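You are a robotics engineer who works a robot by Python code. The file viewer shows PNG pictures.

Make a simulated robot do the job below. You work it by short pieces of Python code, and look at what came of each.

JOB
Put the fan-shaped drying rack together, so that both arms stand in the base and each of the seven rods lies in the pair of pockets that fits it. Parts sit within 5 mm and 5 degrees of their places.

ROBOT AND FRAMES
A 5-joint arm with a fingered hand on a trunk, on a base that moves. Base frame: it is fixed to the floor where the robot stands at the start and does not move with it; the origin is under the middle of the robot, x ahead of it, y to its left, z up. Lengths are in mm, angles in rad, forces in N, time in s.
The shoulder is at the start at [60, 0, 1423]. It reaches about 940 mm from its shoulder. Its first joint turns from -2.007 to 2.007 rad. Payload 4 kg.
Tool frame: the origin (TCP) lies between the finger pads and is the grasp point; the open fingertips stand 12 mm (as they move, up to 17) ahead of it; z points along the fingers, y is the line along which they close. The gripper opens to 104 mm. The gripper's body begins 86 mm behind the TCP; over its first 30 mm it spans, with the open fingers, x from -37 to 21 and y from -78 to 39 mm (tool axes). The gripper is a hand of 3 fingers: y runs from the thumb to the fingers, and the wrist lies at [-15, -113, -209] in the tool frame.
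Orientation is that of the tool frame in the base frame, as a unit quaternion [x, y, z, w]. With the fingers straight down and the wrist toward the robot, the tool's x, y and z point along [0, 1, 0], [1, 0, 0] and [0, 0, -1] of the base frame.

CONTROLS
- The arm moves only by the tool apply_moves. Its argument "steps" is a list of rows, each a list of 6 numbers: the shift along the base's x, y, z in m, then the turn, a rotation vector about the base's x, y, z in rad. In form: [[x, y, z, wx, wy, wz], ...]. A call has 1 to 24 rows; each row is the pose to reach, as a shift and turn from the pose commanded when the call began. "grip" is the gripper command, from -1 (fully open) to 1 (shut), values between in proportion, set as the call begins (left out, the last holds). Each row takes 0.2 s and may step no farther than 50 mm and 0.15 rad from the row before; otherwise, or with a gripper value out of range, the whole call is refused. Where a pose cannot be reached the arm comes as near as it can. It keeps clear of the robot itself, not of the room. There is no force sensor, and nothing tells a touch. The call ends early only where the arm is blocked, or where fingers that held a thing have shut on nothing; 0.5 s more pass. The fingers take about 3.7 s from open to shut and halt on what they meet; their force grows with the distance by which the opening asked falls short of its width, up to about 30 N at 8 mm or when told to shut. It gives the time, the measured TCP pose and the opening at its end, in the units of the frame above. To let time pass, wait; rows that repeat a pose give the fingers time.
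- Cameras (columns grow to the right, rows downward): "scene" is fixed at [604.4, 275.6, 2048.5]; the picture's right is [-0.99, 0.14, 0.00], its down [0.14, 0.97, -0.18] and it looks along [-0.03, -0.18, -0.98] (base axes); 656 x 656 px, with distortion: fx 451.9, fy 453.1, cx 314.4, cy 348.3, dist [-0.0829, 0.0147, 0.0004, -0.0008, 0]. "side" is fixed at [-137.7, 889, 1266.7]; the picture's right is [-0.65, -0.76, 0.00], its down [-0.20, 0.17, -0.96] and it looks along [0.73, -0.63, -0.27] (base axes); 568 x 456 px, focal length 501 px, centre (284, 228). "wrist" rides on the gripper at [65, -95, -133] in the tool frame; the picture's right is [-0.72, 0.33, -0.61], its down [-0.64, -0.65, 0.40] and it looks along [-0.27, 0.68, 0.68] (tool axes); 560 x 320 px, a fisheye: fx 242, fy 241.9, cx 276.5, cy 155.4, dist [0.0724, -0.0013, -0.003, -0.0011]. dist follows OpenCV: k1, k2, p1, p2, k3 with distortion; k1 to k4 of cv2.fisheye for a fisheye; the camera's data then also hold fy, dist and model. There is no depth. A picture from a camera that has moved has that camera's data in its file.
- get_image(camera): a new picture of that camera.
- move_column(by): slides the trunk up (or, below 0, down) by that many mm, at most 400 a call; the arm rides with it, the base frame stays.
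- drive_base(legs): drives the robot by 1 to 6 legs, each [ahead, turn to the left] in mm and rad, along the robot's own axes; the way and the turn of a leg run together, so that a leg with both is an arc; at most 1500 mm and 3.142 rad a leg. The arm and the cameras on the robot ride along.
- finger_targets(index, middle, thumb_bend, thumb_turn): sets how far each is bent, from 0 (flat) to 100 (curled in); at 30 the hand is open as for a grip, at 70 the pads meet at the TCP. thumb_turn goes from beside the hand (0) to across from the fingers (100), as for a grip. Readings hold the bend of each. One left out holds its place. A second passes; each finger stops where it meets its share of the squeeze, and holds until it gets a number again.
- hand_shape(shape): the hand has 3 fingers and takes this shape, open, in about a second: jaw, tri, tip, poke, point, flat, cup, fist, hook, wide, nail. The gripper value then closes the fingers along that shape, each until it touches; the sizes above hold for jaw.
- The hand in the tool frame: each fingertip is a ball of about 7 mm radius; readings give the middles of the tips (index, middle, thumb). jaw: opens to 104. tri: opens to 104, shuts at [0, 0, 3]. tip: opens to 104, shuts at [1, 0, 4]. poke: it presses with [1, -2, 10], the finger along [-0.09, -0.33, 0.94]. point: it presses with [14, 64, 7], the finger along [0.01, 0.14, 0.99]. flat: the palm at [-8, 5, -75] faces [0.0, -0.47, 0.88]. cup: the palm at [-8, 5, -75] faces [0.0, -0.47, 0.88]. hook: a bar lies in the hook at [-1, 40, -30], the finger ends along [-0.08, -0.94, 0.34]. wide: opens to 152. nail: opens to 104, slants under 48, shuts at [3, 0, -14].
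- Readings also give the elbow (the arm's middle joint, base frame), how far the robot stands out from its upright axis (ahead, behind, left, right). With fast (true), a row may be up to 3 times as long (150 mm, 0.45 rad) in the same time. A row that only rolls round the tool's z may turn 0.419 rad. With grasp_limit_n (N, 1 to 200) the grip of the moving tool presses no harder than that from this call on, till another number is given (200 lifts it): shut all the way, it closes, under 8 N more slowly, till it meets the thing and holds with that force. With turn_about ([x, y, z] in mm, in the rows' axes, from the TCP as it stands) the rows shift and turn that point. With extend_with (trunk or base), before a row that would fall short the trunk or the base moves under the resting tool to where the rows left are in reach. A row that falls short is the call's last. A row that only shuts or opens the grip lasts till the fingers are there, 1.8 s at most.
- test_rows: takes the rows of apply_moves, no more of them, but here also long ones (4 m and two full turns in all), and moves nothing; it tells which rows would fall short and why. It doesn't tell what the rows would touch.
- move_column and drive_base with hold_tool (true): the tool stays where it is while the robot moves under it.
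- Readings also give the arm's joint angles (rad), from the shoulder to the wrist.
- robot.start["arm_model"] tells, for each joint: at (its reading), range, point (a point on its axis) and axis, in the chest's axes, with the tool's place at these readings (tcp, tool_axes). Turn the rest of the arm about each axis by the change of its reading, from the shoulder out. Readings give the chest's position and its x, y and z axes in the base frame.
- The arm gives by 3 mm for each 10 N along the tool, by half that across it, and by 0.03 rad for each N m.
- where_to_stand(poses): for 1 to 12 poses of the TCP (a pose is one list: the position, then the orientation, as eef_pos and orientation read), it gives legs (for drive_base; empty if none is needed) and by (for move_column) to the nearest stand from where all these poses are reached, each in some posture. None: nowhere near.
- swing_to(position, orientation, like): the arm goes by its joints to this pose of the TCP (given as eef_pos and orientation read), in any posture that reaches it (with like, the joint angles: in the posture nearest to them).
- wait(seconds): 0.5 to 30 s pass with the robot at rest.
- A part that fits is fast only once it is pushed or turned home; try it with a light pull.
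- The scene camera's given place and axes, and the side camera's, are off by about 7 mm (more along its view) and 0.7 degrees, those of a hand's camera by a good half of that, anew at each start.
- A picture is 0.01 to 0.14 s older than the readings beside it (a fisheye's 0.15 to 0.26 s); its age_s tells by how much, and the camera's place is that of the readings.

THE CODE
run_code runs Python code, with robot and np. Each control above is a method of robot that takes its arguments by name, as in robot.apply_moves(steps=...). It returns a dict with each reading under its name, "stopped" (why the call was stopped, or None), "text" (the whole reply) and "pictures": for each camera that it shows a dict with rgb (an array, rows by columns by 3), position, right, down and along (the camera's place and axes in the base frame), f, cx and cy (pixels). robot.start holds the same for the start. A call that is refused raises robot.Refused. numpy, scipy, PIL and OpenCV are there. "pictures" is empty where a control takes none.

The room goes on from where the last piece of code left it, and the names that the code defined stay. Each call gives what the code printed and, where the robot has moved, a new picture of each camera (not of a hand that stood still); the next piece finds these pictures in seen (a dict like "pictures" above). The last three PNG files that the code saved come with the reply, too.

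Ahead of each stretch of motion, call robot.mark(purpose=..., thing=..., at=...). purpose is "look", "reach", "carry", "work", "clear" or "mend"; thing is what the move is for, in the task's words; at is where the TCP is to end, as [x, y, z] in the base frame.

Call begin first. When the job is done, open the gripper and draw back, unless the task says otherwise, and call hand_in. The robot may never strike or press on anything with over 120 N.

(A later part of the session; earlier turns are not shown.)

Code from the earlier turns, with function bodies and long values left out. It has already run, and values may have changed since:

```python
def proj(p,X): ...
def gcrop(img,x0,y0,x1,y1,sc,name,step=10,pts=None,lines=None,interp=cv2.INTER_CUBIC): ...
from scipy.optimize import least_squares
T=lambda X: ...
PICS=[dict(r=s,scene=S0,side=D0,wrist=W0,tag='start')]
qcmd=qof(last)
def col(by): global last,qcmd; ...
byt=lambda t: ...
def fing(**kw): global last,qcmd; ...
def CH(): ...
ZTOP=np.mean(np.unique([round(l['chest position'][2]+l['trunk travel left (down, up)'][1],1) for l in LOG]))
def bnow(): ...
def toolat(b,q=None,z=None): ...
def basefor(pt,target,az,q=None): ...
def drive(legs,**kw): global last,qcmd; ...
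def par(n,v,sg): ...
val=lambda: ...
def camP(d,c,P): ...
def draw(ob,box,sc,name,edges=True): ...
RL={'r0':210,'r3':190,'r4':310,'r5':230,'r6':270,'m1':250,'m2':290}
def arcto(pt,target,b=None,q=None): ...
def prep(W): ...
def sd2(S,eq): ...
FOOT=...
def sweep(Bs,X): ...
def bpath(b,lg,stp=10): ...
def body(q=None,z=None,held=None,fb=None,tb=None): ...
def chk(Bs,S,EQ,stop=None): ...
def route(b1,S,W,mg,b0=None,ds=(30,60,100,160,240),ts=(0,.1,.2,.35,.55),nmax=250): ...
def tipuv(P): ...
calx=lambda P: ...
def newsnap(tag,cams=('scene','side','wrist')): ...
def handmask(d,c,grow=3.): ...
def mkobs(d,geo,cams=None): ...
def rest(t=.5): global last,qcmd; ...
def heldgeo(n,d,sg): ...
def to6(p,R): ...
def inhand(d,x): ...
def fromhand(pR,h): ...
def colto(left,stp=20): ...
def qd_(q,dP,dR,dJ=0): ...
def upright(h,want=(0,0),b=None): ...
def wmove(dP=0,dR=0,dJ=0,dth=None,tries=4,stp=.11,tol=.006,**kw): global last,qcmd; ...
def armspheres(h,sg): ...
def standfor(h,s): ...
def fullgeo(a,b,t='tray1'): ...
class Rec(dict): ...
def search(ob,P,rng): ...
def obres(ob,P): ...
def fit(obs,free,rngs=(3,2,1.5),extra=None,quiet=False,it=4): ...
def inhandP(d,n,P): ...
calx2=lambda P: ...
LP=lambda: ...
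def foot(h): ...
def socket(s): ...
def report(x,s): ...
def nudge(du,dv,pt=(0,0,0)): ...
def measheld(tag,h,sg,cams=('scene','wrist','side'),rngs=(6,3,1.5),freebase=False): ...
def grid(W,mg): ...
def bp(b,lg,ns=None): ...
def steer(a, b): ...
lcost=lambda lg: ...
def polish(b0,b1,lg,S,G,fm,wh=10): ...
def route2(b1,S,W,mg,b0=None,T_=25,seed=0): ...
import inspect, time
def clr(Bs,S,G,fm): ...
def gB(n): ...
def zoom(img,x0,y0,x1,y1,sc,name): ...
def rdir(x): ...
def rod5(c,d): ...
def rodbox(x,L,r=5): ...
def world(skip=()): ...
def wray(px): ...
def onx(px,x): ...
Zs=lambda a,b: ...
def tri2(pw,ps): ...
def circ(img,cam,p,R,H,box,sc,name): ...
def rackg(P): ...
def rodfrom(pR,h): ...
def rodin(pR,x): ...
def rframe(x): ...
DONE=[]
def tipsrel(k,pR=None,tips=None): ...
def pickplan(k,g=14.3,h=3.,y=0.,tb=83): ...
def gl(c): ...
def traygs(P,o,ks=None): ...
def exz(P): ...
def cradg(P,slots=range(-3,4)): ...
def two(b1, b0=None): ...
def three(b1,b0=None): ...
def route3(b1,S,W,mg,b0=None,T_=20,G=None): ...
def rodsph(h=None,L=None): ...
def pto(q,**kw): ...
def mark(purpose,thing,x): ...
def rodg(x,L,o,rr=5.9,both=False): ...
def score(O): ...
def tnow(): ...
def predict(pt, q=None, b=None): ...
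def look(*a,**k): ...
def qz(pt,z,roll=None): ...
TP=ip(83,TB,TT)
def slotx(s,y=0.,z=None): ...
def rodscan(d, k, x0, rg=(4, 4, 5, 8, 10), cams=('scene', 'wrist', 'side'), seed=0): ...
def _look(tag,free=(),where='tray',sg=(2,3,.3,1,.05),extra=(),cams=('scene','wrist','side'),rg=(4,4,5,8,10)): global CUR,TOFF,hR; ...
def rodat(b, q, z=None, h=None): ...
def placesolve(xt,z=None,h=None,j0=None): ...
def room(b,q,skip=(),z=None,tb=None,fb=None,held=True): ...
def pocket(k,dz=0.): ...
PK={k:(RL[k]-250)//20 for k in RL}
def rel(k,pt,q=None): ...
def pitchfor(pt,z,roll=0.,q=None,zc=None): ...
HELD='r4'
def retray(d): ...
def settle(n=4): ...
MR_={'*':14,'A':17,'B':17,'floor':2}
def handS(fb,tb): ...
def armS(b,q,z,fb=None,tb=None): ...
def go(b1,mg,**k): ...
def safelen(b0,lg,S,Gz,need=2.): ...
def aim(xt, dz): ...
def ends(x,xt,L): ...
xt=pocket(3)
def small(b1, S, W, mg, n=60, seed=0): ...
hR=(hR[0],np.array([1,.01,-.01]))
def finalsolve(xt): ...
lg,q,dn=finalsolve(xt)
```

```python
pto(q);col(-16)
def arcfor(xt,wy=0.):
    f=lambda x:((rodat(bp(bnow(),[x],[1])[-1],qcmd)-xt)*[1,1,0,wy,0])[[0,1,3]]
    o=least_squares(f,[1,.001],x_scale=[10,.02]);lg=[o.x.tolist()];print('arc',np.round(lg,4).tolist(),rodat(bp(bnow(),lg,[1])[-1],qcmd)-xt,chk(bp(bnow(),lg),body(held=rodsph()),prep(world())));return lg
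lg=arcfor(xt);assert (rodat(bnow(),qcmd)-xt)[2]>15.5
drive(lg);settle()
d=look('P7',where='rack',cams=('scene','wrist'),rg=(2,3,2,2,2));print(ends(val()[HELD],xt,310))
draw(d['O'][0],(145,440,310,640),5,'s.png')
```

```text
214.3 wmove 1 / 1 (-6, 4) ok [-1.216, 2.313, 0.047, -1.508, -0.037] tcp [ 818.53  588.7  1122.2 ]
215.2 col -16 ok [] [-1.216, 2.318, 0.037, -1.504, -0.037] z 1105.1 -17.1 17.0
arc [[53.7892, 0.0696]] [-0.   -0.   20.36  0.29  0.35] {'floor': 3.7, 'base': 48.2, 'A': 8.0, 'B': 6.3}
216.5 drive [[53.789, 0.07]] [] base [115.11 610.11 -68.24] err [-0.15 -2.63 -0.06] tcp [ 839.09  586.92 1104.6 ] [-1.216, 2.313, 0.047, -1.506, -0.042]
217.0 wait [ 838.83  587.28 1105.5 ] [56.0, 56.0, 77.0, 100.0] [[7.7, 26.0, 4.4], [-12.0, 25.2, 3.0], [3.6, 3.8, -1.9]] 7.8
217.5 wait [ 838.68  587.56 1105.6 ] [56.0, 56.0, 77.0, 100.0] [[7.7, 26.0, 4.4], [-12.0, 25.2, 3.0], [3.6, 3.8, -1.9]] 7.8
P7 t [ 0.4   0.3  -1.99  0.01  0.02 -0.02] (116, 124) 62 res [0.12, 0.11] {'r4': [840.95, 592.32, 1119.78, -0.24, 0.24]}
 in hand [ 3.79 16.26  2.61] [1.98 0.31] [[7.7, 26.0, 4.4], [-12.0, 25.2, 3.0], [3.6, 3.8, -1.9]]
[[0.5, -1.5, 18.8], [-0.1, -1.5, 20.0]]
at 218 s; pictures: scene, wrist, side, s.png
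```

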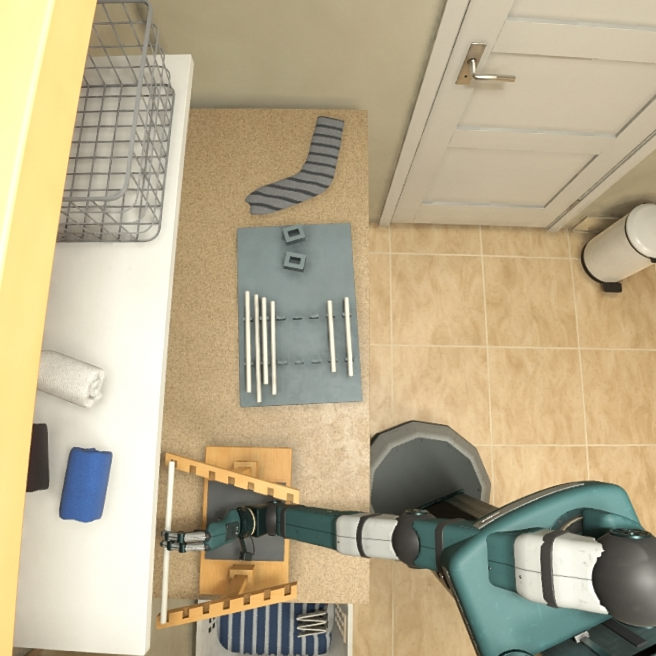

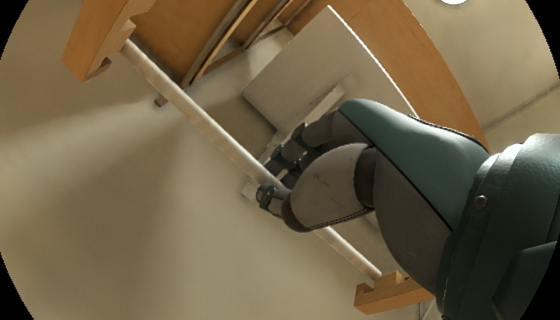

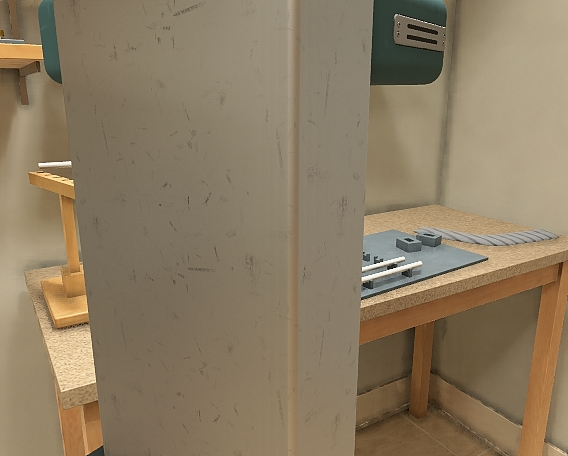

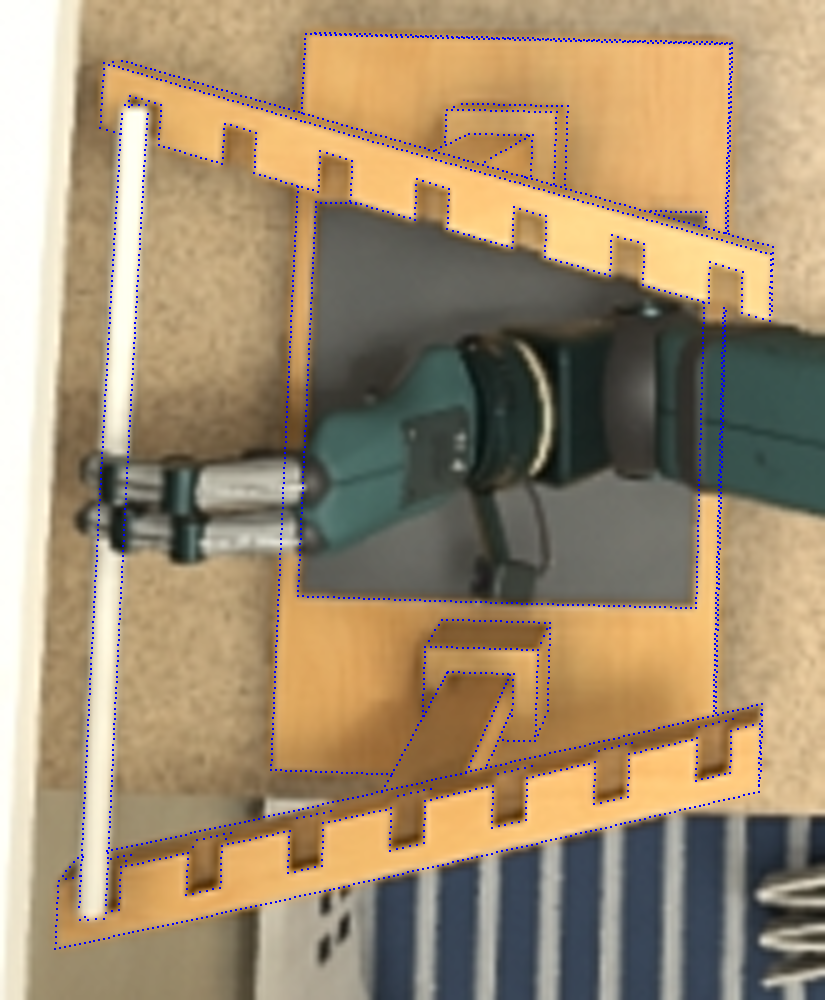

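```python
drive(arcfor(xt));e=rodat(bnow(),qcmd)-xt;print(e)
if abs(e[:2]).max()<1.3:
    col(-17.5);settle()
d=look('P8',where='rack',cams=('scene','wrist'),rg=(2,3,3,2,2));print(ends(val()[HELD],xt,310))
draw(d['O'][0],(145,440,310,640),5,'s.png');draw(d['O'][1],(40,0,440,320),3,'w.png')
```

```text
arc [[-0.6372, 0.0013]] [ 0.   -0.   19.39  0.18  0.23] {'floor': 7.6, 'base': 48.9, 'A': 7.6, 'B': 6.8}
217.9 drive [[-0.637, 0.001]] [] base [115.63 611.48 -68.24] err [ 0.22 -0.58 -0.07] tcp [ 838.68  587.56 1105.6 ] [-1.218, 2.313, 0.047, -1.506, -0.042]
[ 0.19 -1.52 19.39  0.1   0.23]
P8 t [ 0.4   0.38 -1.97  0.    0.02 -0.02] (115, 124) 62 res [0.13, 0.1] {'r4': [840.94, 592.42, 1119.79, -0.24, 0.24]}
 in hand [ 3.8  16.25  2.6 ] [1.98 0.31] [[7.7, 26.0, 4.4], [-12.0, 25.2, 3.0], [3.6, 3.8, -1.9]]
[[0.5, -1.4, 18.8], [-0.1, -1.4, 20.0]]
at 218 s; pictures: scene, wrist, side, s.png, w.png
```

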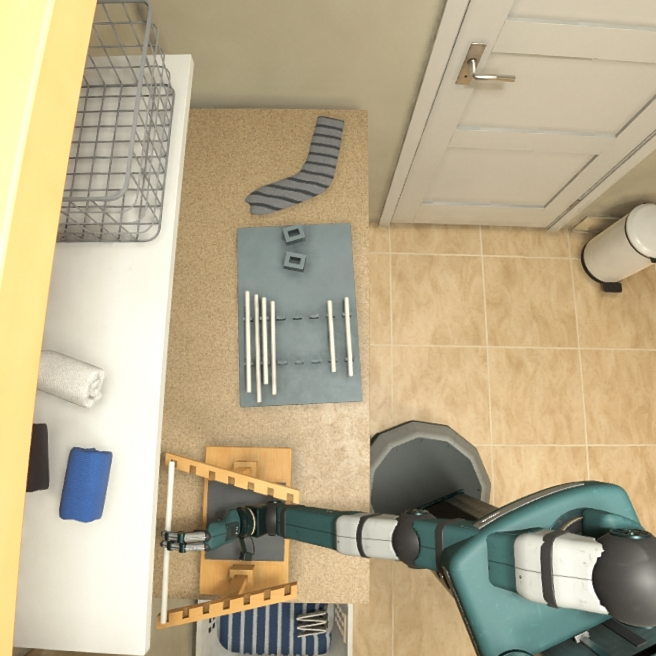

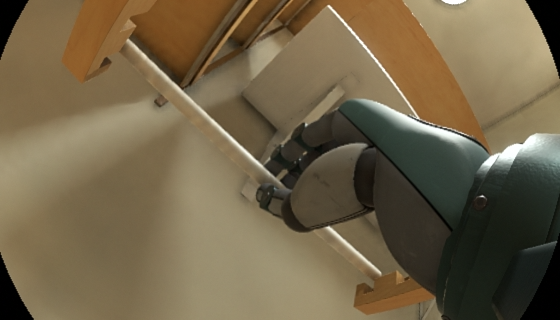

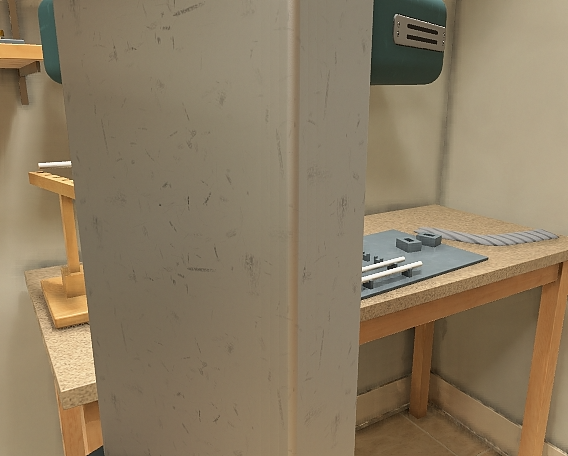

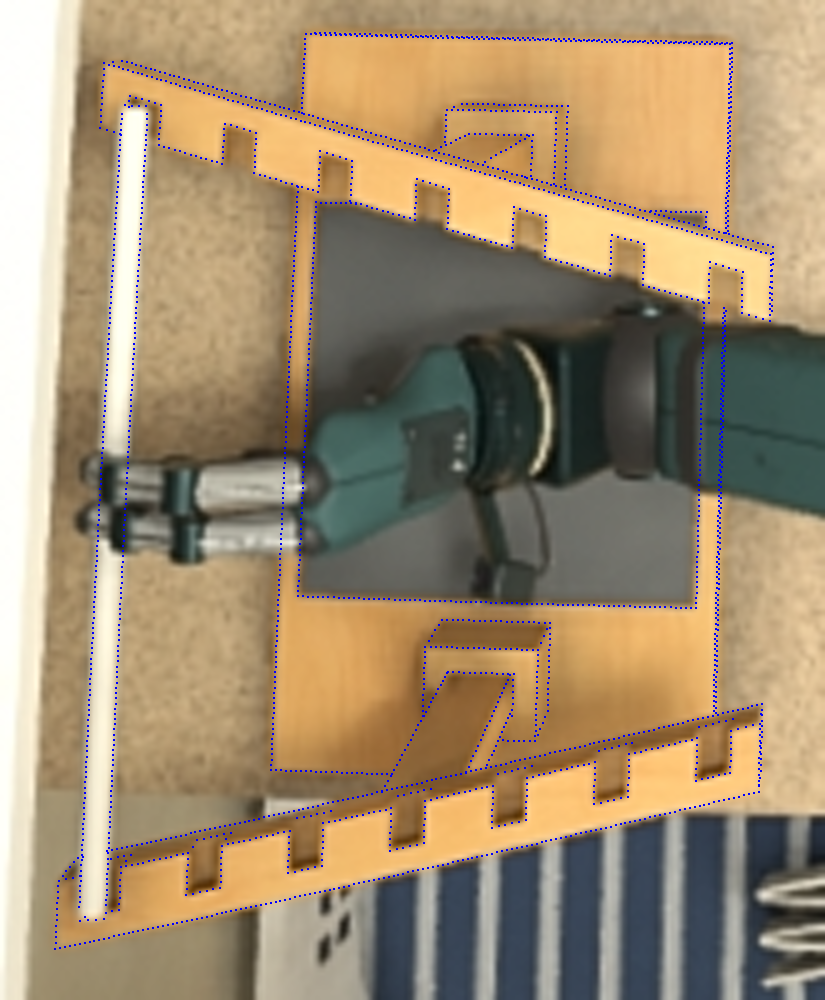

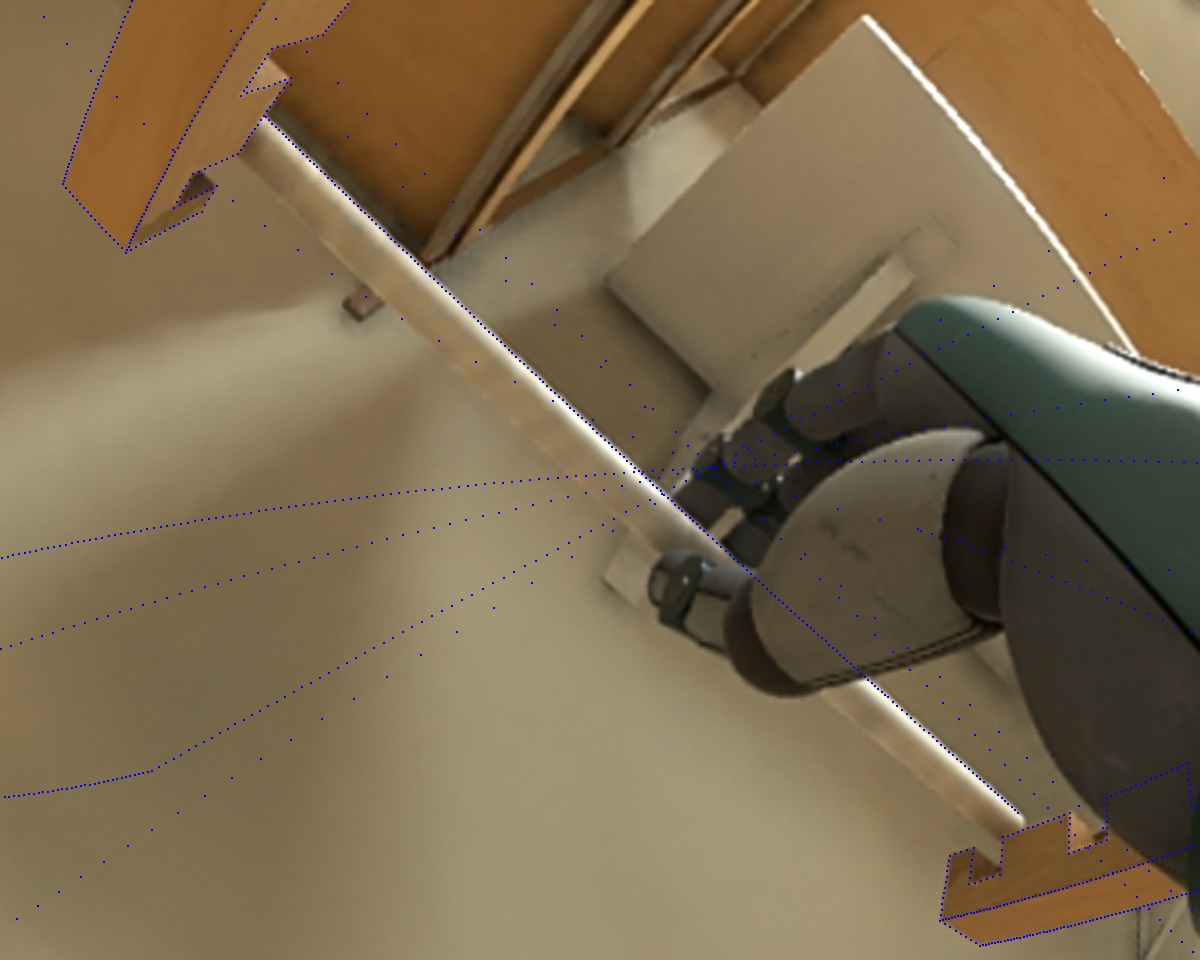

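```python
drive([[0,.0022]]);e=rodat(bnow(),qcmd)-xt;print(e)
col(-17.5);settle()
d=look('P9',where='rack',cams=('scene','wrist'),rg=(2,3,4,2,4));print(ends(val()[HELD],xt,310))
draw(d['O'][0],(145,440,310,640),5,'s.png');draw(d['O'][1],(40,0,440,320),3,'w.png')
```

```text
218.6 drive [[0.0, 0.002]] [] base [115.59 611.5  -68.14] err [-0.04  0.03 -0.03] tcp [ 840.2   588.83 1106.  ] [-1.218, 2.313, 0.047, -1.506, -0.042]
[ 0.19 -0.21 19.4   0.2   0.22]
219.5 col -17.5 ok [] [-1.218, 2.313, 0.045, -1.506, -0.042] z 1090.3 -15.7 34.0
220.0 wait [ 838.84  590.32 1090.2 ] [56.0, 56.0, 77.0, 100.0] [[7.7, 26.0, 4.4], [-12.0, 25.2, 3.0], [3.6, 3.8, -1.9]] 7.8
P9 t [ 0.52 -0.07 -2.95  0.01  0.   -0.06] (89, 95) 58 res [0.11, 0.1] {'r4': [840.93, 593.58, 1102.19, -0.3, 0.25]}
 in hand [ 3.38 16.26  2.62] [2.01 0.48] [[7.7, 26.0, 4.4], [-12.0, 25.2, 3.0], [3.6, 3.8, -1.9]]
[[0.3, -0.3, 1.2], [0.1, -0.3, 2.4]]
at 220 s; pictures: scene, wrist, side, s.png, w.png
```

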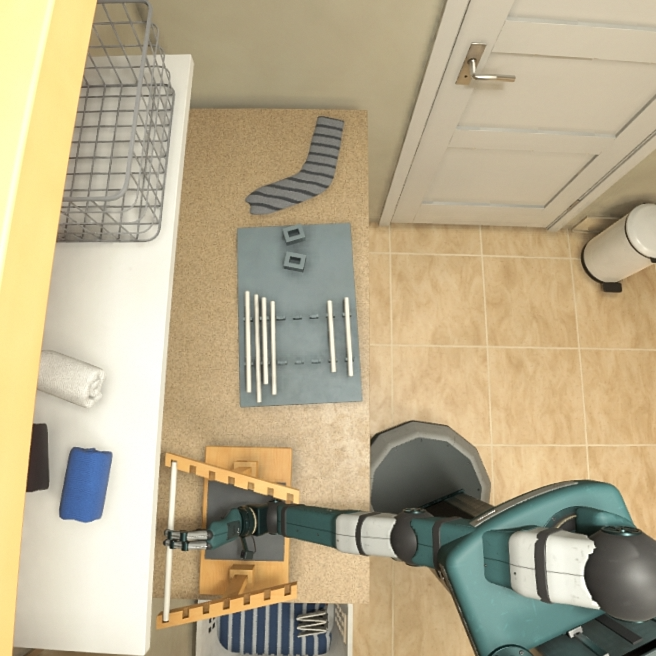

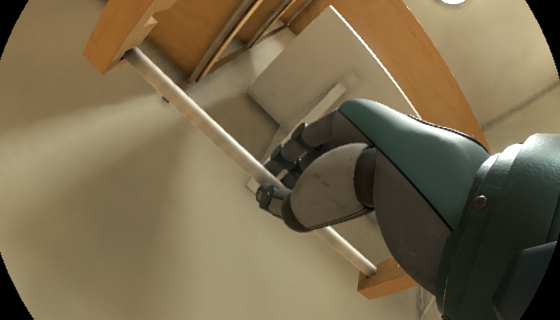

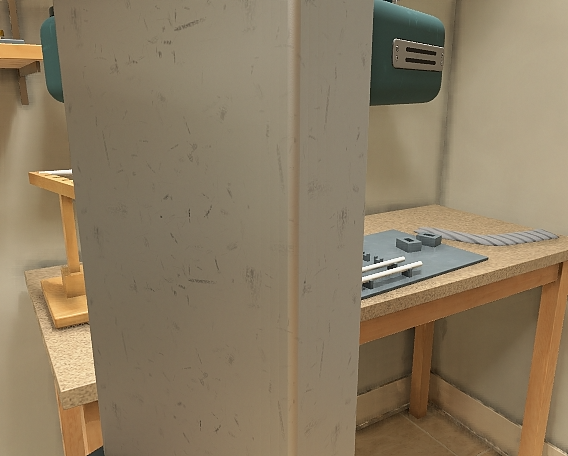

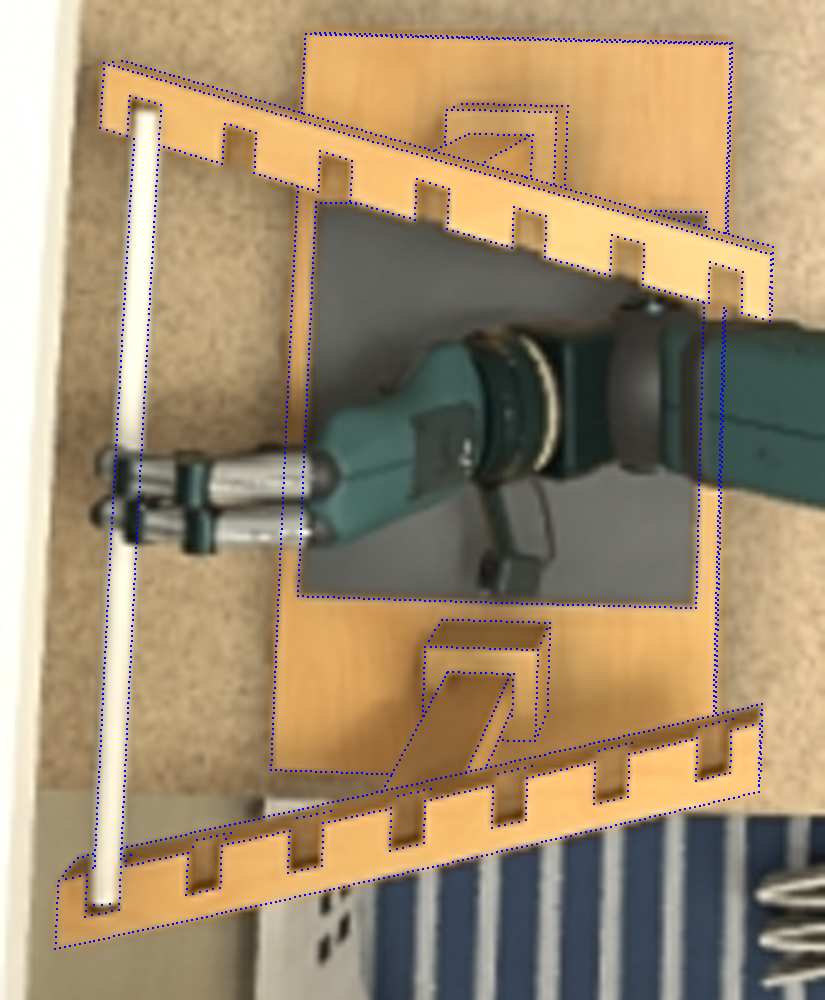

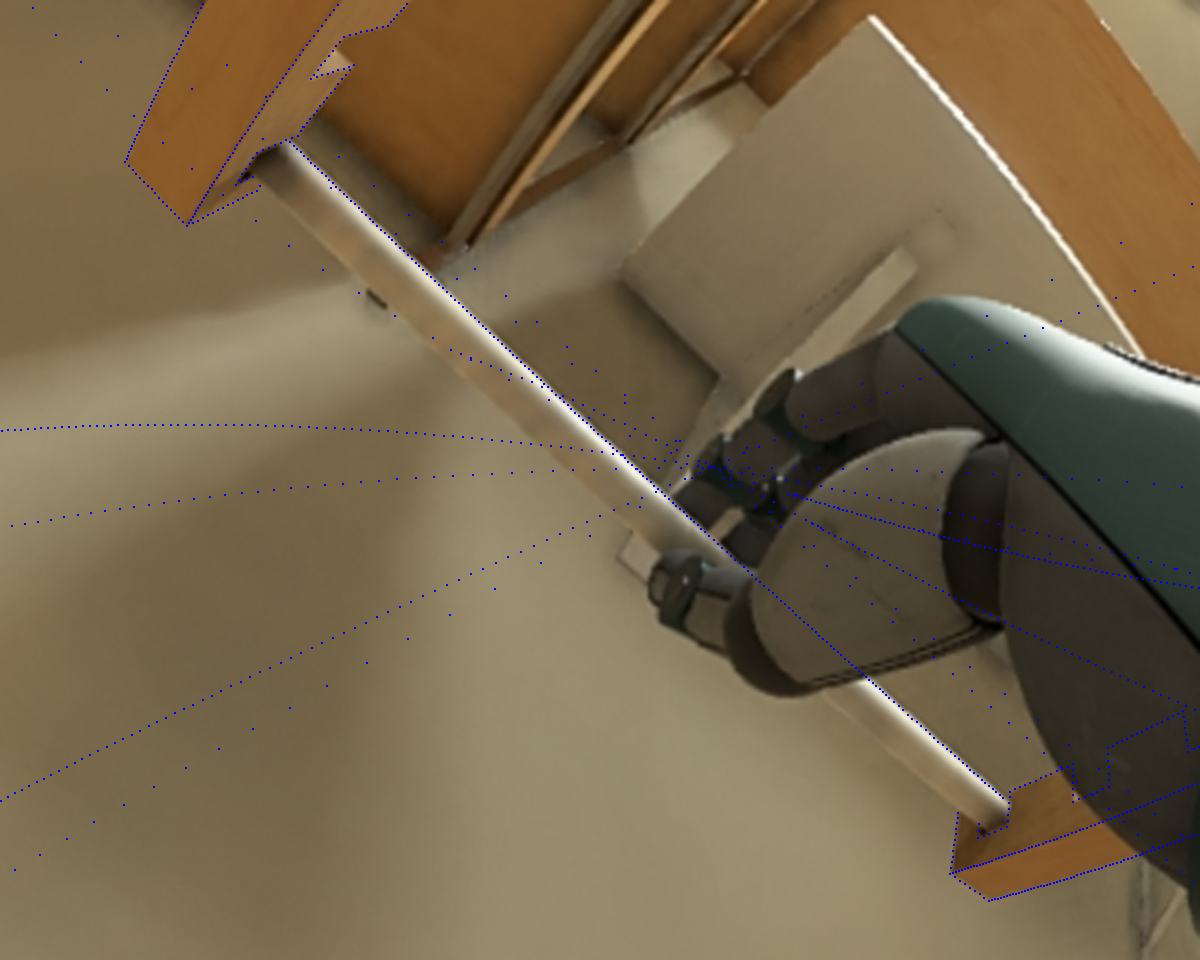

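```python
def sweepchk(q1,fb=None,tb=None,skip=()):
    EQ=prep(world(skip));out={}
    for t in np.linspace(0,1,max(2,int(abs(q1-qcmd).max()/.025))):
        for k,v in chk(bnow()[None],body(qcmd+t*(q1-qcmd),None,rodsph() if HELD else None,fb,tb),EQ).items(): out[k]=min(out.get(k,99),v)
    return out
def release(k,name):
    global HELD
    mark('clear',name,T(last['eef_pos'])-[62,0,0])
    fing(index=44,middle=44,thumb_bend=69)
    HELD=None;DONE.append(k);x=val()[k].copy();x[2:]=pocket(PK[k])[2:];par(k,x,[2,3,1,1,1]);settle()
    look('R'+k,[k],'rack',sg=(2,3,2,1,1),cams=('scene','wrist'));print('ends',ends(val()[k],pocket(PK[k]),RL[k]),tipsrel(k,tnow()))
release('r4','longest rod')
p_,R_=toolat(bnow());lg=arcto([0,0,0],p_[:2]+[-62,0]);c=chk(bp(bnow(),lg),body(),prep(world()));print(lg,c)
```

```text
221.0 fing {'index': 44, 'middle': 44, 'thumb_bend': 69} None [44.0, 44.0, 69.0, 100.0] [[6.4, 41.0, 4.5], [-11.1, 41.0, 3.5], [-1.7, -8.8, 2.7]] 36.2
221.5 wait [ 838.94  590.34 1090.2 ] [44.0, 44.0, 69.0, 100.0] [[6.4, 41.0, 4.5], [-11.1, 41.0, 3.5], [-1.9, -8.8, 2.2]] 36.0
222.0 wait [ 838.94  590.34 1090.2 ] [44.0, 44.0, 69.0, 100.0] [[6.4, 41.0, 4.5], [-11.1, 41.0, 3.5], [-1.9, -8.8, 2.2]] 36.0
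Rr4 t [ 0.5   0.   -2.9   0.01  0.   -0.05] (74, 125) 0 res [0.13, 0.13] {'r4': [841.75, 593.55, 1098.7, -0.41, -0.24]}
ends [[0.8, -0.3, -1.0], [1.2, -0.3, -2.4]] [[ -0.88   3.86  28.25]
 [ -1.74 -13.65  28.65]
 [  0.46  -5.78 -21.35]]
[[-153.7665653486006, -0.20596985464512788]] {'floor': 3.6, 'table': 51.0, 'base': 31.4, 'A': 30.2, 'B': 15.6, 'r4': 6.7}
at 222 s; pictures: scene, wrist, side
```

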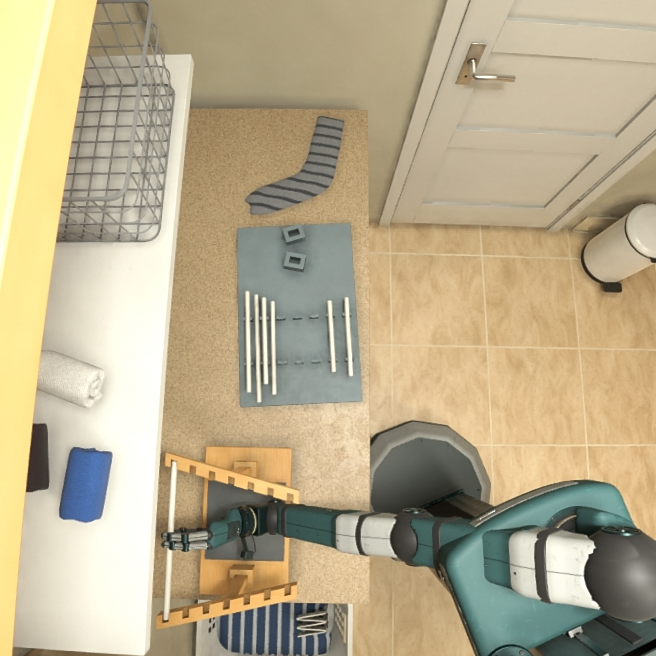

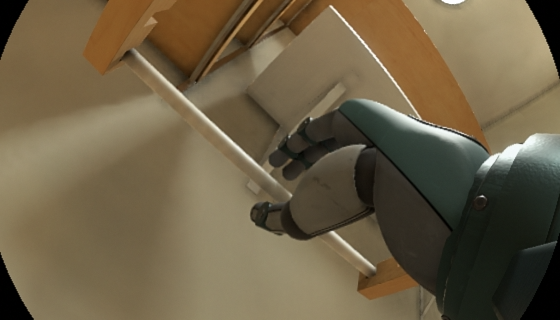

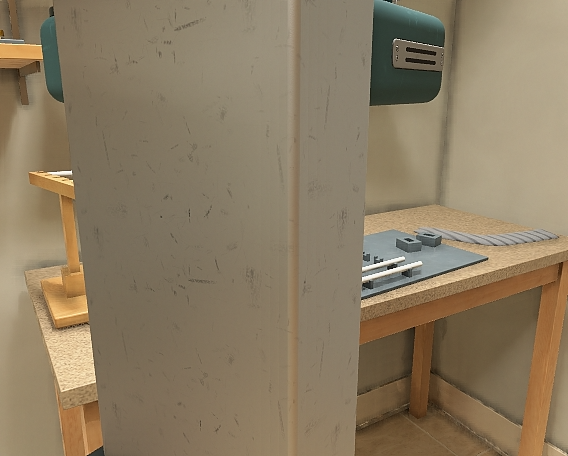

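```python
r=drive(lg);assert not r['stopped']
print(room(bnow(),qcmd,z=ZTOP))
colto(0,19)
q=pitchfor([0,0,0],950.);c=sweepchk(q);print(c)
assert min(v for k,v in c.items() if k!='floor')>6
pto(q);settle()
d=look('R4b',['r4'],'rack',sg=(2,3,2,1,1));print(ends(val()['r4'],pocket(3),310))
```

```text
224.0 drive [[-153.767, -0.206]] [] base [ 72.59 758.17 -79.88] err [-0.73 -1.82  0.06] tcp [ 777.23  589.   1088.4 ] [-1.218, 2.314, 0.044, -1.504, -0.042]
{'floor': 16.7, 'A': 27.4, 'B': 58.8, 'r4': 47.9}
224.9 col 19.0 ok [] [-1.218, 2.313, 0.045, -1.506, -0.042] z 1107.1 18.7 15.0
225.8 col 15.0 ok [] [-1.218, 2.313, 0.049, -1.508, -0.042] z 1121.8 14.7 0.0
{'floor': 16.0, 'A': 27.4, 'B': 59.3, 'r4': 8.6, 'base': 37.2}
227.8 wmove 7 / 7 (-3, 4) ok [-1.216, 2.318, 0.038, -0.756, -0.002] tcp [809.22 585.55 951.7 ]
228.3 wait [809.42 585.58 951.4 ] [44.0, 44.0, 69.0, 100.0] [[6.4, 41.0, 4.5], [-11.1, 41.0, 3.5], [-1.9, -8.8, 2.2]] 35.8
R4b t [ 0.18  0.55 -0.88 -0.02  0.28 -0.08] (124, 159) 0 res [0.12, 0.14] {'r4': [842.34, 593.55, 1096.57, -0.3, 0.12]}
[[1.7, -0.3, -4.1], [1.5, -0.3, -3.5]]
at 228 s; pictures: scene, wrist, side
```

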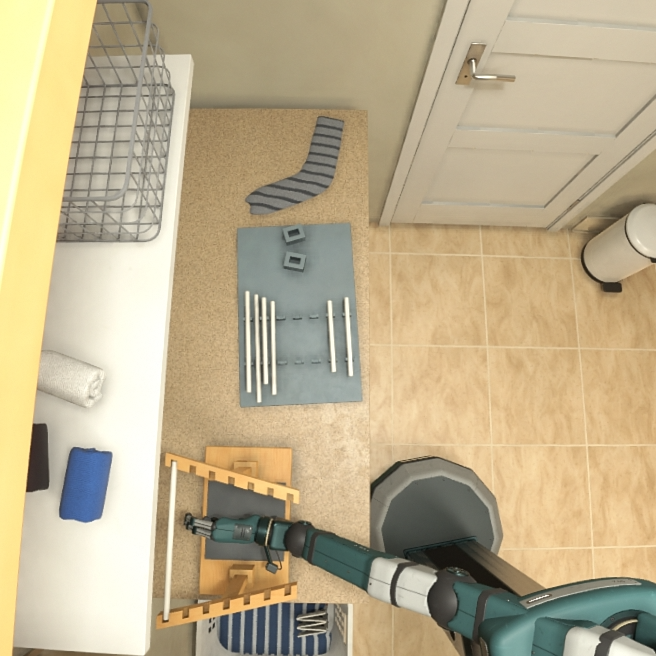

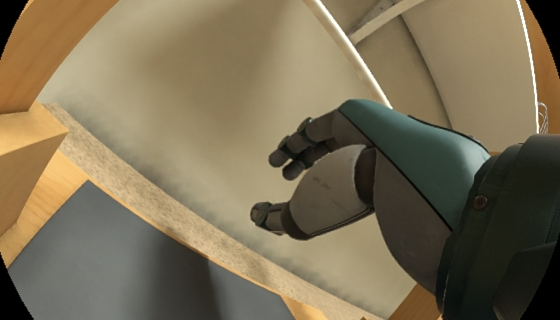

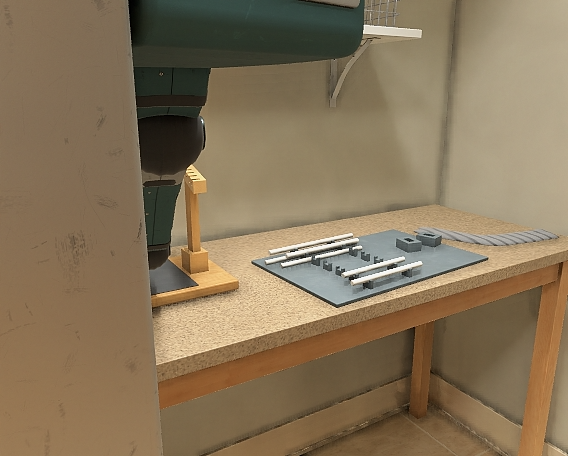

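```python
par('r4',pocket(3,-2)+[.5,-.3,0,0,0],[2,3,1,1,1])
NAME={k:'%d mm rod'%RL[k] for k in RL}
MG={'*':9,'A':16,'B':16,'base':12,'floor':3}
def topick(k,h=1.5,g=15.,y=3.,zt=None):
    mark('reach',NAME[k],val()[k])
    qp,t,tg=pickplan(k,g=g,h=h,y=y);go(basefor(t,tg,val()[k][3]-.2,qp),MG,T_=25)
    e=rel(k,TP,pitchfor(TP,val()[k][2]+h));print('thumb lands',e,'azimuth',bnow()[2]-np.degrees(qcmd[0])-val()[k][3]);return e
e=topick('r5')
fing(thumb_bend=82)
```

```text
no route
Traceback (most recent call last):
  File "code171", line 9, in <module>
    e=topick('r5')
  File "code171", line 7, in topick
    qp,t,tg=pickplan(k,g=g,h=h,y=y);go(basefor(t,tg,val()[k][3]-.2,qp),MG,T_=25)
                                    ~~^^^^^^^^^^^^^^^^^^^^^^^^^^^^^^^^^^^^^^^^^^
  File "code158", line 5, in go
    try: return _go(b1,mg,**k)
                ~~~^^^^^^^^^^^
  File "code143", line 15, in go
    assert lg is not None and lcost(lg)<maxc
           ^^^^^^^^^^^^^^^^^^^^^^^^^^^^^^^^^
AssertionError
at 228 s; pictures: none, as the robot has not moved
```

```python
def spirals(b,S,G,fm):
    out=[]
    for dd in np.arange(-60,-620,-40.):
        for lat in np.arange(-120,121,15.):
            l=[dd,(.937*dd+lat)/700];Bs=bp(b,[l])
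            if clr(Bs[::3],S,G,fm).min()>=0: out.append((l,Bs[-1]))
    return out
def route3(b1,S,W,mg,b0=None,T_=20,G=None):
    b0=bnow() if b0 is None else np.array(b0,float);b1=np.array(b1,float);G=grid(W,mg) if G is None else G;fm=mg.get('floor',15);t0=time.time()
    e=clr(np.array([b0,b1]),S,G,fm)
    if e.min()<0: print('ends too tight',e,chk(b0[None],S,prep(W)),chk(b1[None],S,prep(W)));return None
    def ok(lg,m=0):
        Bs=bp(b0,lg);return clr(Bs[::7],S,G,fm).min()>=m and clr(Bs,S,G,fm).min()>=m and abs((Bs[-1]-b1)*[1,1,12]).max()<.5
    def done(lg): print('route',round(lcost(lg)),np.round(lg,2).tolist(),round(time.time()-t0));return lg
    c=sorted(two(b1,b0)+three(b1,b0),key=lcost)
    for lg in c:
        if lcost(lg)>lcost(c[0])*1.35+100: break
        if ok(lg): return done(lg)
    if b0[1]>b1[1]: c=[[l]+m for l,b in spirals(b0,S,G,fm) for m in two(b1,b)[:90:6]]
    else: c=[m+[[-l[0],-l[1]]] for l,b in spirals(b1,S,G,fm) for m in two(b,b0)[:90:6]]
    for lg in sorted(c,key=lcost):
        if ok(lg):
            p=polish(b0,b1,lg,S,G,fm);return done(p if ok(p) and lcost(p)<lcost(lg) else lg)
    return route2(b1,S,W,mg,b0,T_)
qp,t,tg=pickplan('r5',g=15,h=1.5,y=3);b1=basefor(t,tg,3.2,qp);lg=route3(b1,body(),world(),MG,T_=10);print(chk(bp(bnow(),lg),body(),prep(world())),bp(bnow(),lg)[:,1].max())
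```

```text
no route
Traceback (most recent call last):
  File "code172", line 26, in <module>
    qp,t,tg=pickplan('r5',g=15,h=1.5,y=3);b1=basefor(t,tg,3.2,qp);lg=route3(b1,body(),world(),MG,T_=10);print(chk(bp(bnow(),lg),body(),prep(world())),bp(bnow(),lg)[:,1].max())
                                                                                                                  ~~^^^^^^^^^^^
  File "code96", line 20, in bp
    lg=np.array(lg,float).reshape(-1,2)
ValueError: cannot reshape array of size 1 into shape (2)
at 228 s; pictures: none, as the robot has not moved
```

```python
W=world();EQ=prep(W)
for nm,q in (('now',qcmd),('down',pitchfor([0,0,0],910.)),('roll+',qd_(qcmd,0.1,.9)),('roll-',qd_(qcmd,-.1,-1.)),('up',np.r_[qcmd[:3],-1.95,0])):
    S=body(q);print(nm)
    for dd in (-200,-300,-400):
        for lat in (-40,0,40):
            l=[dd,(.937*dd+lat)/700];b=bp(bnow(),[l])[-1];print('  ',dd,lat,b.round(),toolat(b,q)[0].round(),chk(b[None],S,EQ))
    if nm=='down': break
```

```text
now
   -200 -40 [ 70. 958. -98.] [712. 557. 950.] {'floor': 0.0, 'base': 47.9, 'A': 56.1, 'B': 47.3}
   -200 0 [ 64. 958. -95.] [728. 595. 950.] {'floor': 1.0, 'base': 47.9, 'A': 48.3}
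   -200 40 [ 58. 958. -92.] [742. 633. 950.] {'floor': 10.7, 'base': 37.4, 'A': 32.3}
   -300 -40 [  88. 1056. -106.] [671. 573. 950.] {'floor': 0.0, 'base': 47.9}
   -300 0 [  80. 1056. -103.] [689. 608. 950.] {'floor': 0.0, 'base': 47.9, 'A': 57.9}
   -300 40 [  71. 1057. -100.] [705. 644. 950.] {'floor': 0.0, 'base': 35.3, 'A': 34.3}
   -400 -40 [ 120. 1150. -114.] [633. 594. 950.] {'floor': 0.0, 'base': 47.9, 'A': 59.5}
   -400 0 [ 109. 1152. -111.] [653. 627. 950.] {'floor': 0.0, 'base': 47.9, 'A': 49.0}
   -400 40 [  97. 1154. -107.] [671. 660. 950.] {'floor': 0.0, 'base': 37.6, 'A': 41.4}
down
   -200 -40 [ 70. 958. -98.] [702. 563. 910.] {'floor': 0.0, 'table': 29.2, 'base': 9.7, 'B': 50.0}
   -200 0 [ 64. 958. -95.] [718. 600. 910.] {'floor': 1.0, 'table': 29.2, 'base': 9.7, 'A': 56.6}
   -200 40 [ 58. 958. -92.] [732. 637. 910.] {'floor': 10.7, 'table': 29.2, 'base': 9.7, 'A': 32.2}
   -300 -40 [  88. 1056. -106.] [662. 580. 910.] {'floor': 0.0, 'table': 29.2, 'base': 9.7}
   -300 0 [  80. 1056. -103.] [680. 614. 910.] {'floor': 0.0, 'table': 29.2, 'base': 9.7}
   -300 40 [  71. 1057. -100.] [696. 650. 910.] {'floor': 0.0, 'table': 29.2, 'base': 9.7, 'A': 33.8}
   -400 -40 [ 120. 1150. -114.] [625. 602. 910.] {'floor': 0.0, 'table': 29.2, 'base': 9.7}
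   -400 0 [ 109. 1152. -111.] [644. 634. 910.] {'floor': 0.0, 'table': 29.2, 'base': 9.7}
   -400 40 [  97. 1154. -107.] [662. 667. 910.] {'floor': 0.0, 'table': 29.2, 'base': 9.7, 'A': 41.3}
at 228 s; pictures: none, as the robot has not moved
```

```python
dd=byt('T17');cam=camP(dd,'scene',val());ch_=dd['ch'];an=np.linspace(0,6.283,60)
L_=[proj(cam,np.c_[298*np.cos(an),298*np.sin(an),np.full(60,z)]@ch_[1].T+[*ch_[0][:2],0]) for z in (30,200)]
gcrop(dd['scene']['rgb'],385,300,550,460,6,'s.png',step=0,lines=L_)
FOOT0=FOOT.copy();FOOT=np.c_[298*np.cos(an),298*np.sin(an)];MG['floor']=16;MR_['floor']=14
def safelen(b0,lg,S,Gz,need=2.):
    lg=np.array(lg);L=abs(lg[:,0])+740*abs(lg[:,1]);ns=np.maximum(1,np.ceil(L/8)).astype(int);Bs=bp(b0,lg,ns);cum=np.r_[0,np.cumsum(np.repeat(L/ns,ns))];e=(.009*cum+np.minimum(.7,cum*.05))[:,None]
    c=np.min([clr(Bs+e*np.array(a),S,Gz,0) for a in ([.4,.4,.05],[-.4,.4,.05],[.4,-.4,-.05],[-.4,-.4,-.05])],0);bad=np.nonzero(c<min(need,c[0]-.8))[0]
    return (None if not len(bad) else cum[bad[0]]),np.cumsum(L)
lg=route3(b1,body(),world(),MG,T_=10);print(chk(bp(bnow(),lg),body(),prep(world())),bp(bnow(),lg)[:,1].max())
```

```text
route 1529 [[-257.36, -0.43], [328.1, -0.26], [595.58, 0.92]] 1
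{'floor': 17.9, 'crad': 43.8, 'base': 32.8, 'A': 28.7, 'B': 16.3, 'r0': 39.2, 'r3': 39.3, 'r5': 39.4, 'r6': 55.0, 'm1': 53.4, 'm2': 53.4} 1013.8163744763353
at 228 s; pictures: s.png
```

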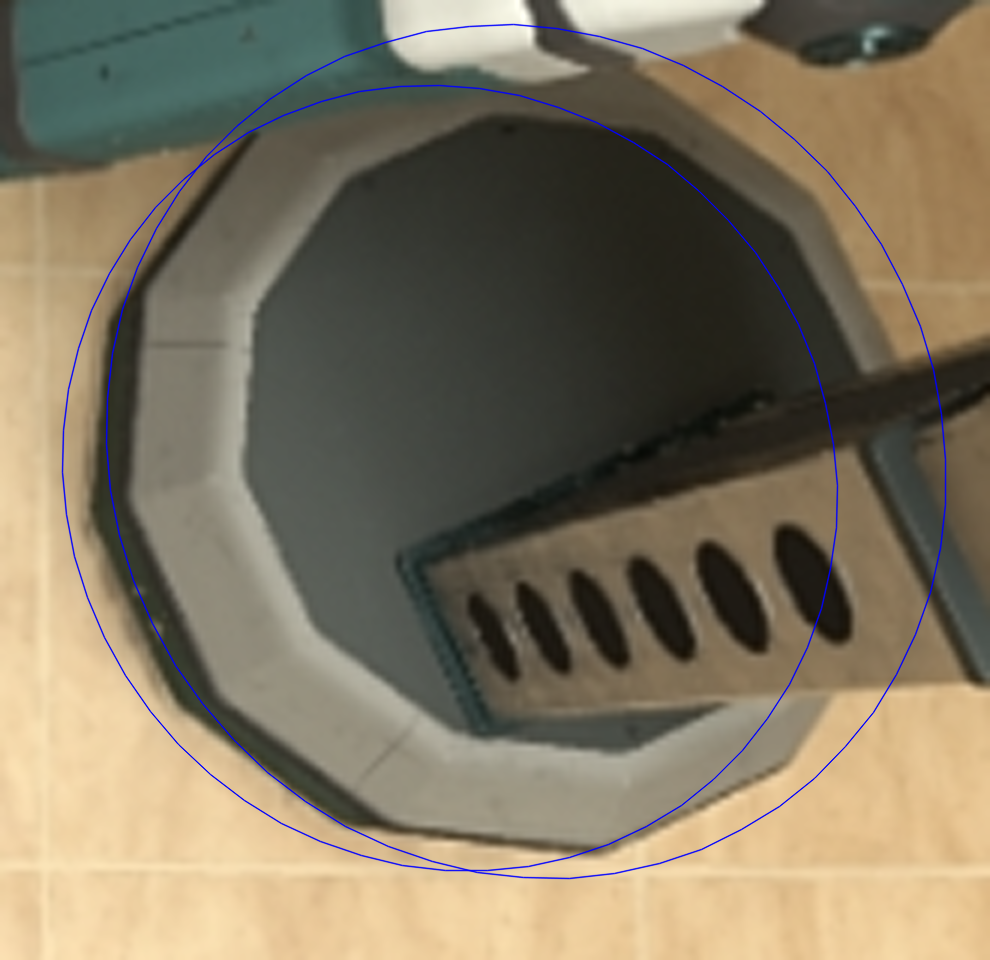

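```python
e=topick('r5')
fing(thumb_bend=82)
```

```text
route 1529 [[-257.42, -0.43], [328.61, -0.26], [595.2, 0.92]] 2
 path {'floor': 17.8, 'B': 16.3}
235.4 drive [[-257.42, -0.428], [328.613, -0.256], [595.198, 0.918]] [] base [-73.24 140.16 -66.92] err [-6.31  4.55 -0.46] tcp [683.09 137.81 952.1 ] [-1.218, 2.318, 0.04, -0.757, 0.0]
thumb lands [-21.2    3.76   1.8 ] azimuth -0.5421109273699303
236.3 fing {'thumb_bend': 82} None [44.0, 44.0, 83.0, 100.0] [[6.4, 41.0, 4.5], [-11.1, 41.0, 3.5], [3.9, 13.7, -7.9]] 14.4
at 236 s; pictures: scene, wrist, side
```

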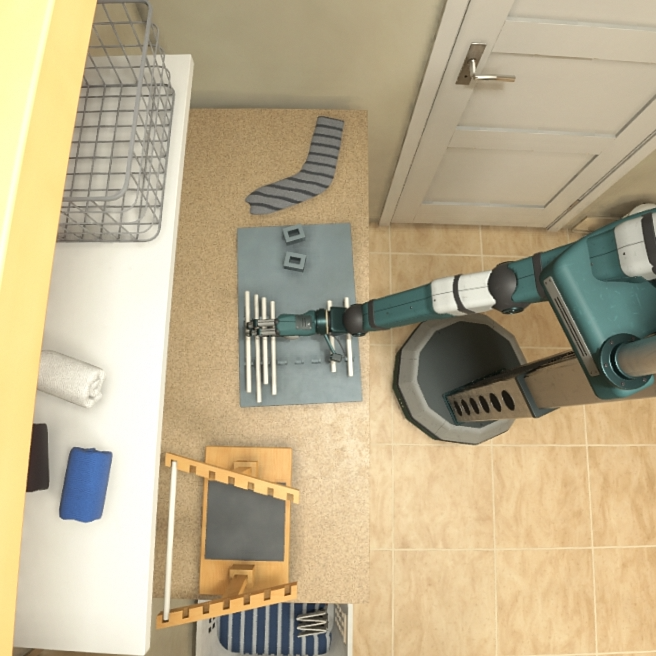

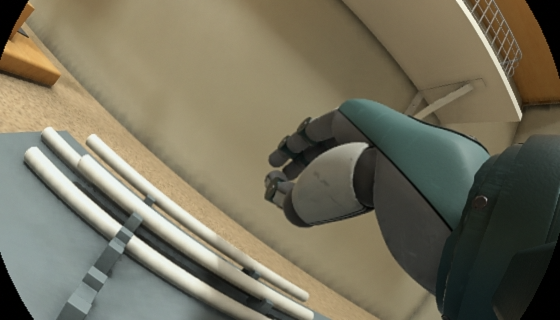

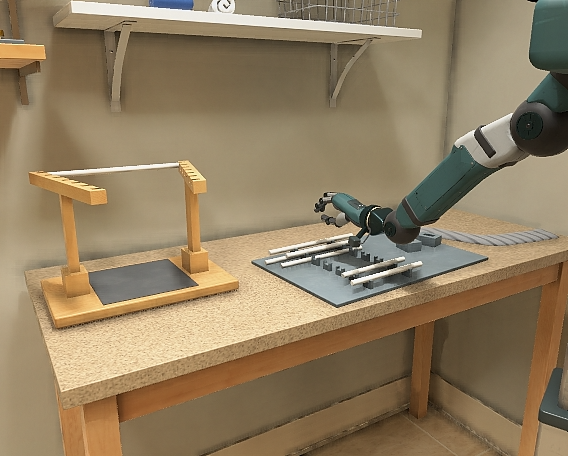

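```python
TP=np.array([4.3,13.8,-7.3])
def descend(k,h=1.5,g=14.8,tag=None):
    d=look('a'+k+str(len(PICS)),[a for a in RL if a not in DONE and val()[a][0]>val()[k][0]-50],sg=(1.5,2,.2,.5,.05))
    x=val()[k];F=rframe(x);q=qz(TP,x[2]+h,0.);e=F@(predict(TP,q)-x[:3]);print('thumb lands',e)
    if abs(e[0]+g)>1.: v=F.T@[-g-e[0],0,0];nudge(v[0],v[1],TP);q=qz(TP,x[2]+h,0.);print('thumb lands',F@(predict(TP,q)-x[:3]))
    print({a:v for a,v in sweepchk(q,tb=83).items() if v<8})
    pto(q,stp=.07);settle();d=look('b'+k+str(len(PICS)));print(tipsrel(k,tnow()),F@(predict(TP)-x[:3]));draw(d['O'][1],(140,60,380,280),4,'w.png');return d
d=descend('r5')
```

```text
ar570 t [-0.8   0.31  0.11 -0.06 -0.02 -0.03] (426, 490) 0 res [0.13, 0.09] {'r5': [685.73, 139.1, 888.45, 3.38, 0.01], 'r6': [729.75, 142.83, 888.52, 3.43, -0.0], 'm1': [663.91, 155.59, 874.46, 2.64, 0.02], 'm2': [705.61, 157.16, 874.51, 3.47, 0.02]}
thumb lands [-23.06   2.85   1.5 ]
237.4 drive [[21.103, 0.026]] [] base [-63.55 120.07 -65.52] err [ 1.11 -0.75 -0.1 ] tcp [691.61 135.87 951.5 ] [-1.218, 2.318, 0.04, -0.757, 0.0]
thumb lands [-13.78   0.21   1.5 ]
{'r5': -1.7, 'm1': 1.6, 'm2': 7.0}
239.2 wmove 5 / 5 (-3, 6) ok [-1.216, 2.318, 0.03, -0.424, 0.002] tcp [667.67 134.16 884.8 ]
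239.7 wait [667.1  134.57 881.6 ] [44.0, 44.0, 78.0, 100.0] [[6.4, 41.0, 4.5], [-11.1, 41.0, 3.5], [2.8, 3.5, -3.0]] 23.0
240.2 wait [665.79 135.77 876.2 ] [42.0, 44.0, 84.0, 100.0] [[5.9, 42.6, 3.9], [-11.1, 41.0, 3.5], [8.2, 23.9, -13.0]] 10.5
240.8 wait [663.96 134.56 877.2 ] [45.0, 44.0, 81.0, 97.0] [[6.1, 39.8, 3.8], [-11.1, 41.0, 3.5], [3.3, 12.6, -7.7]] 15.0
241.3 wait [663.88 134.44 876.9 ] [44.0, 44.0, 83.0, 100.0] [[6.1, 39.8, 3.8], [-11.1, 41.0, 3.5], [4.3, 13.3, -7.2]] 13.7
br571 t [-0.58 -0.03  0.68 -0.08 -0.   -0.13] (439, 590) 0 res [0.28, 0.24] {}
[[ 12.94   3.09   6.17]
 [ 14.03 -14.09   7.05]
 [-15.34   0.92   1.44]] [-14.97   0.92   1.79]
at 241 s; pictures: scene, wrist, side, w.png
```

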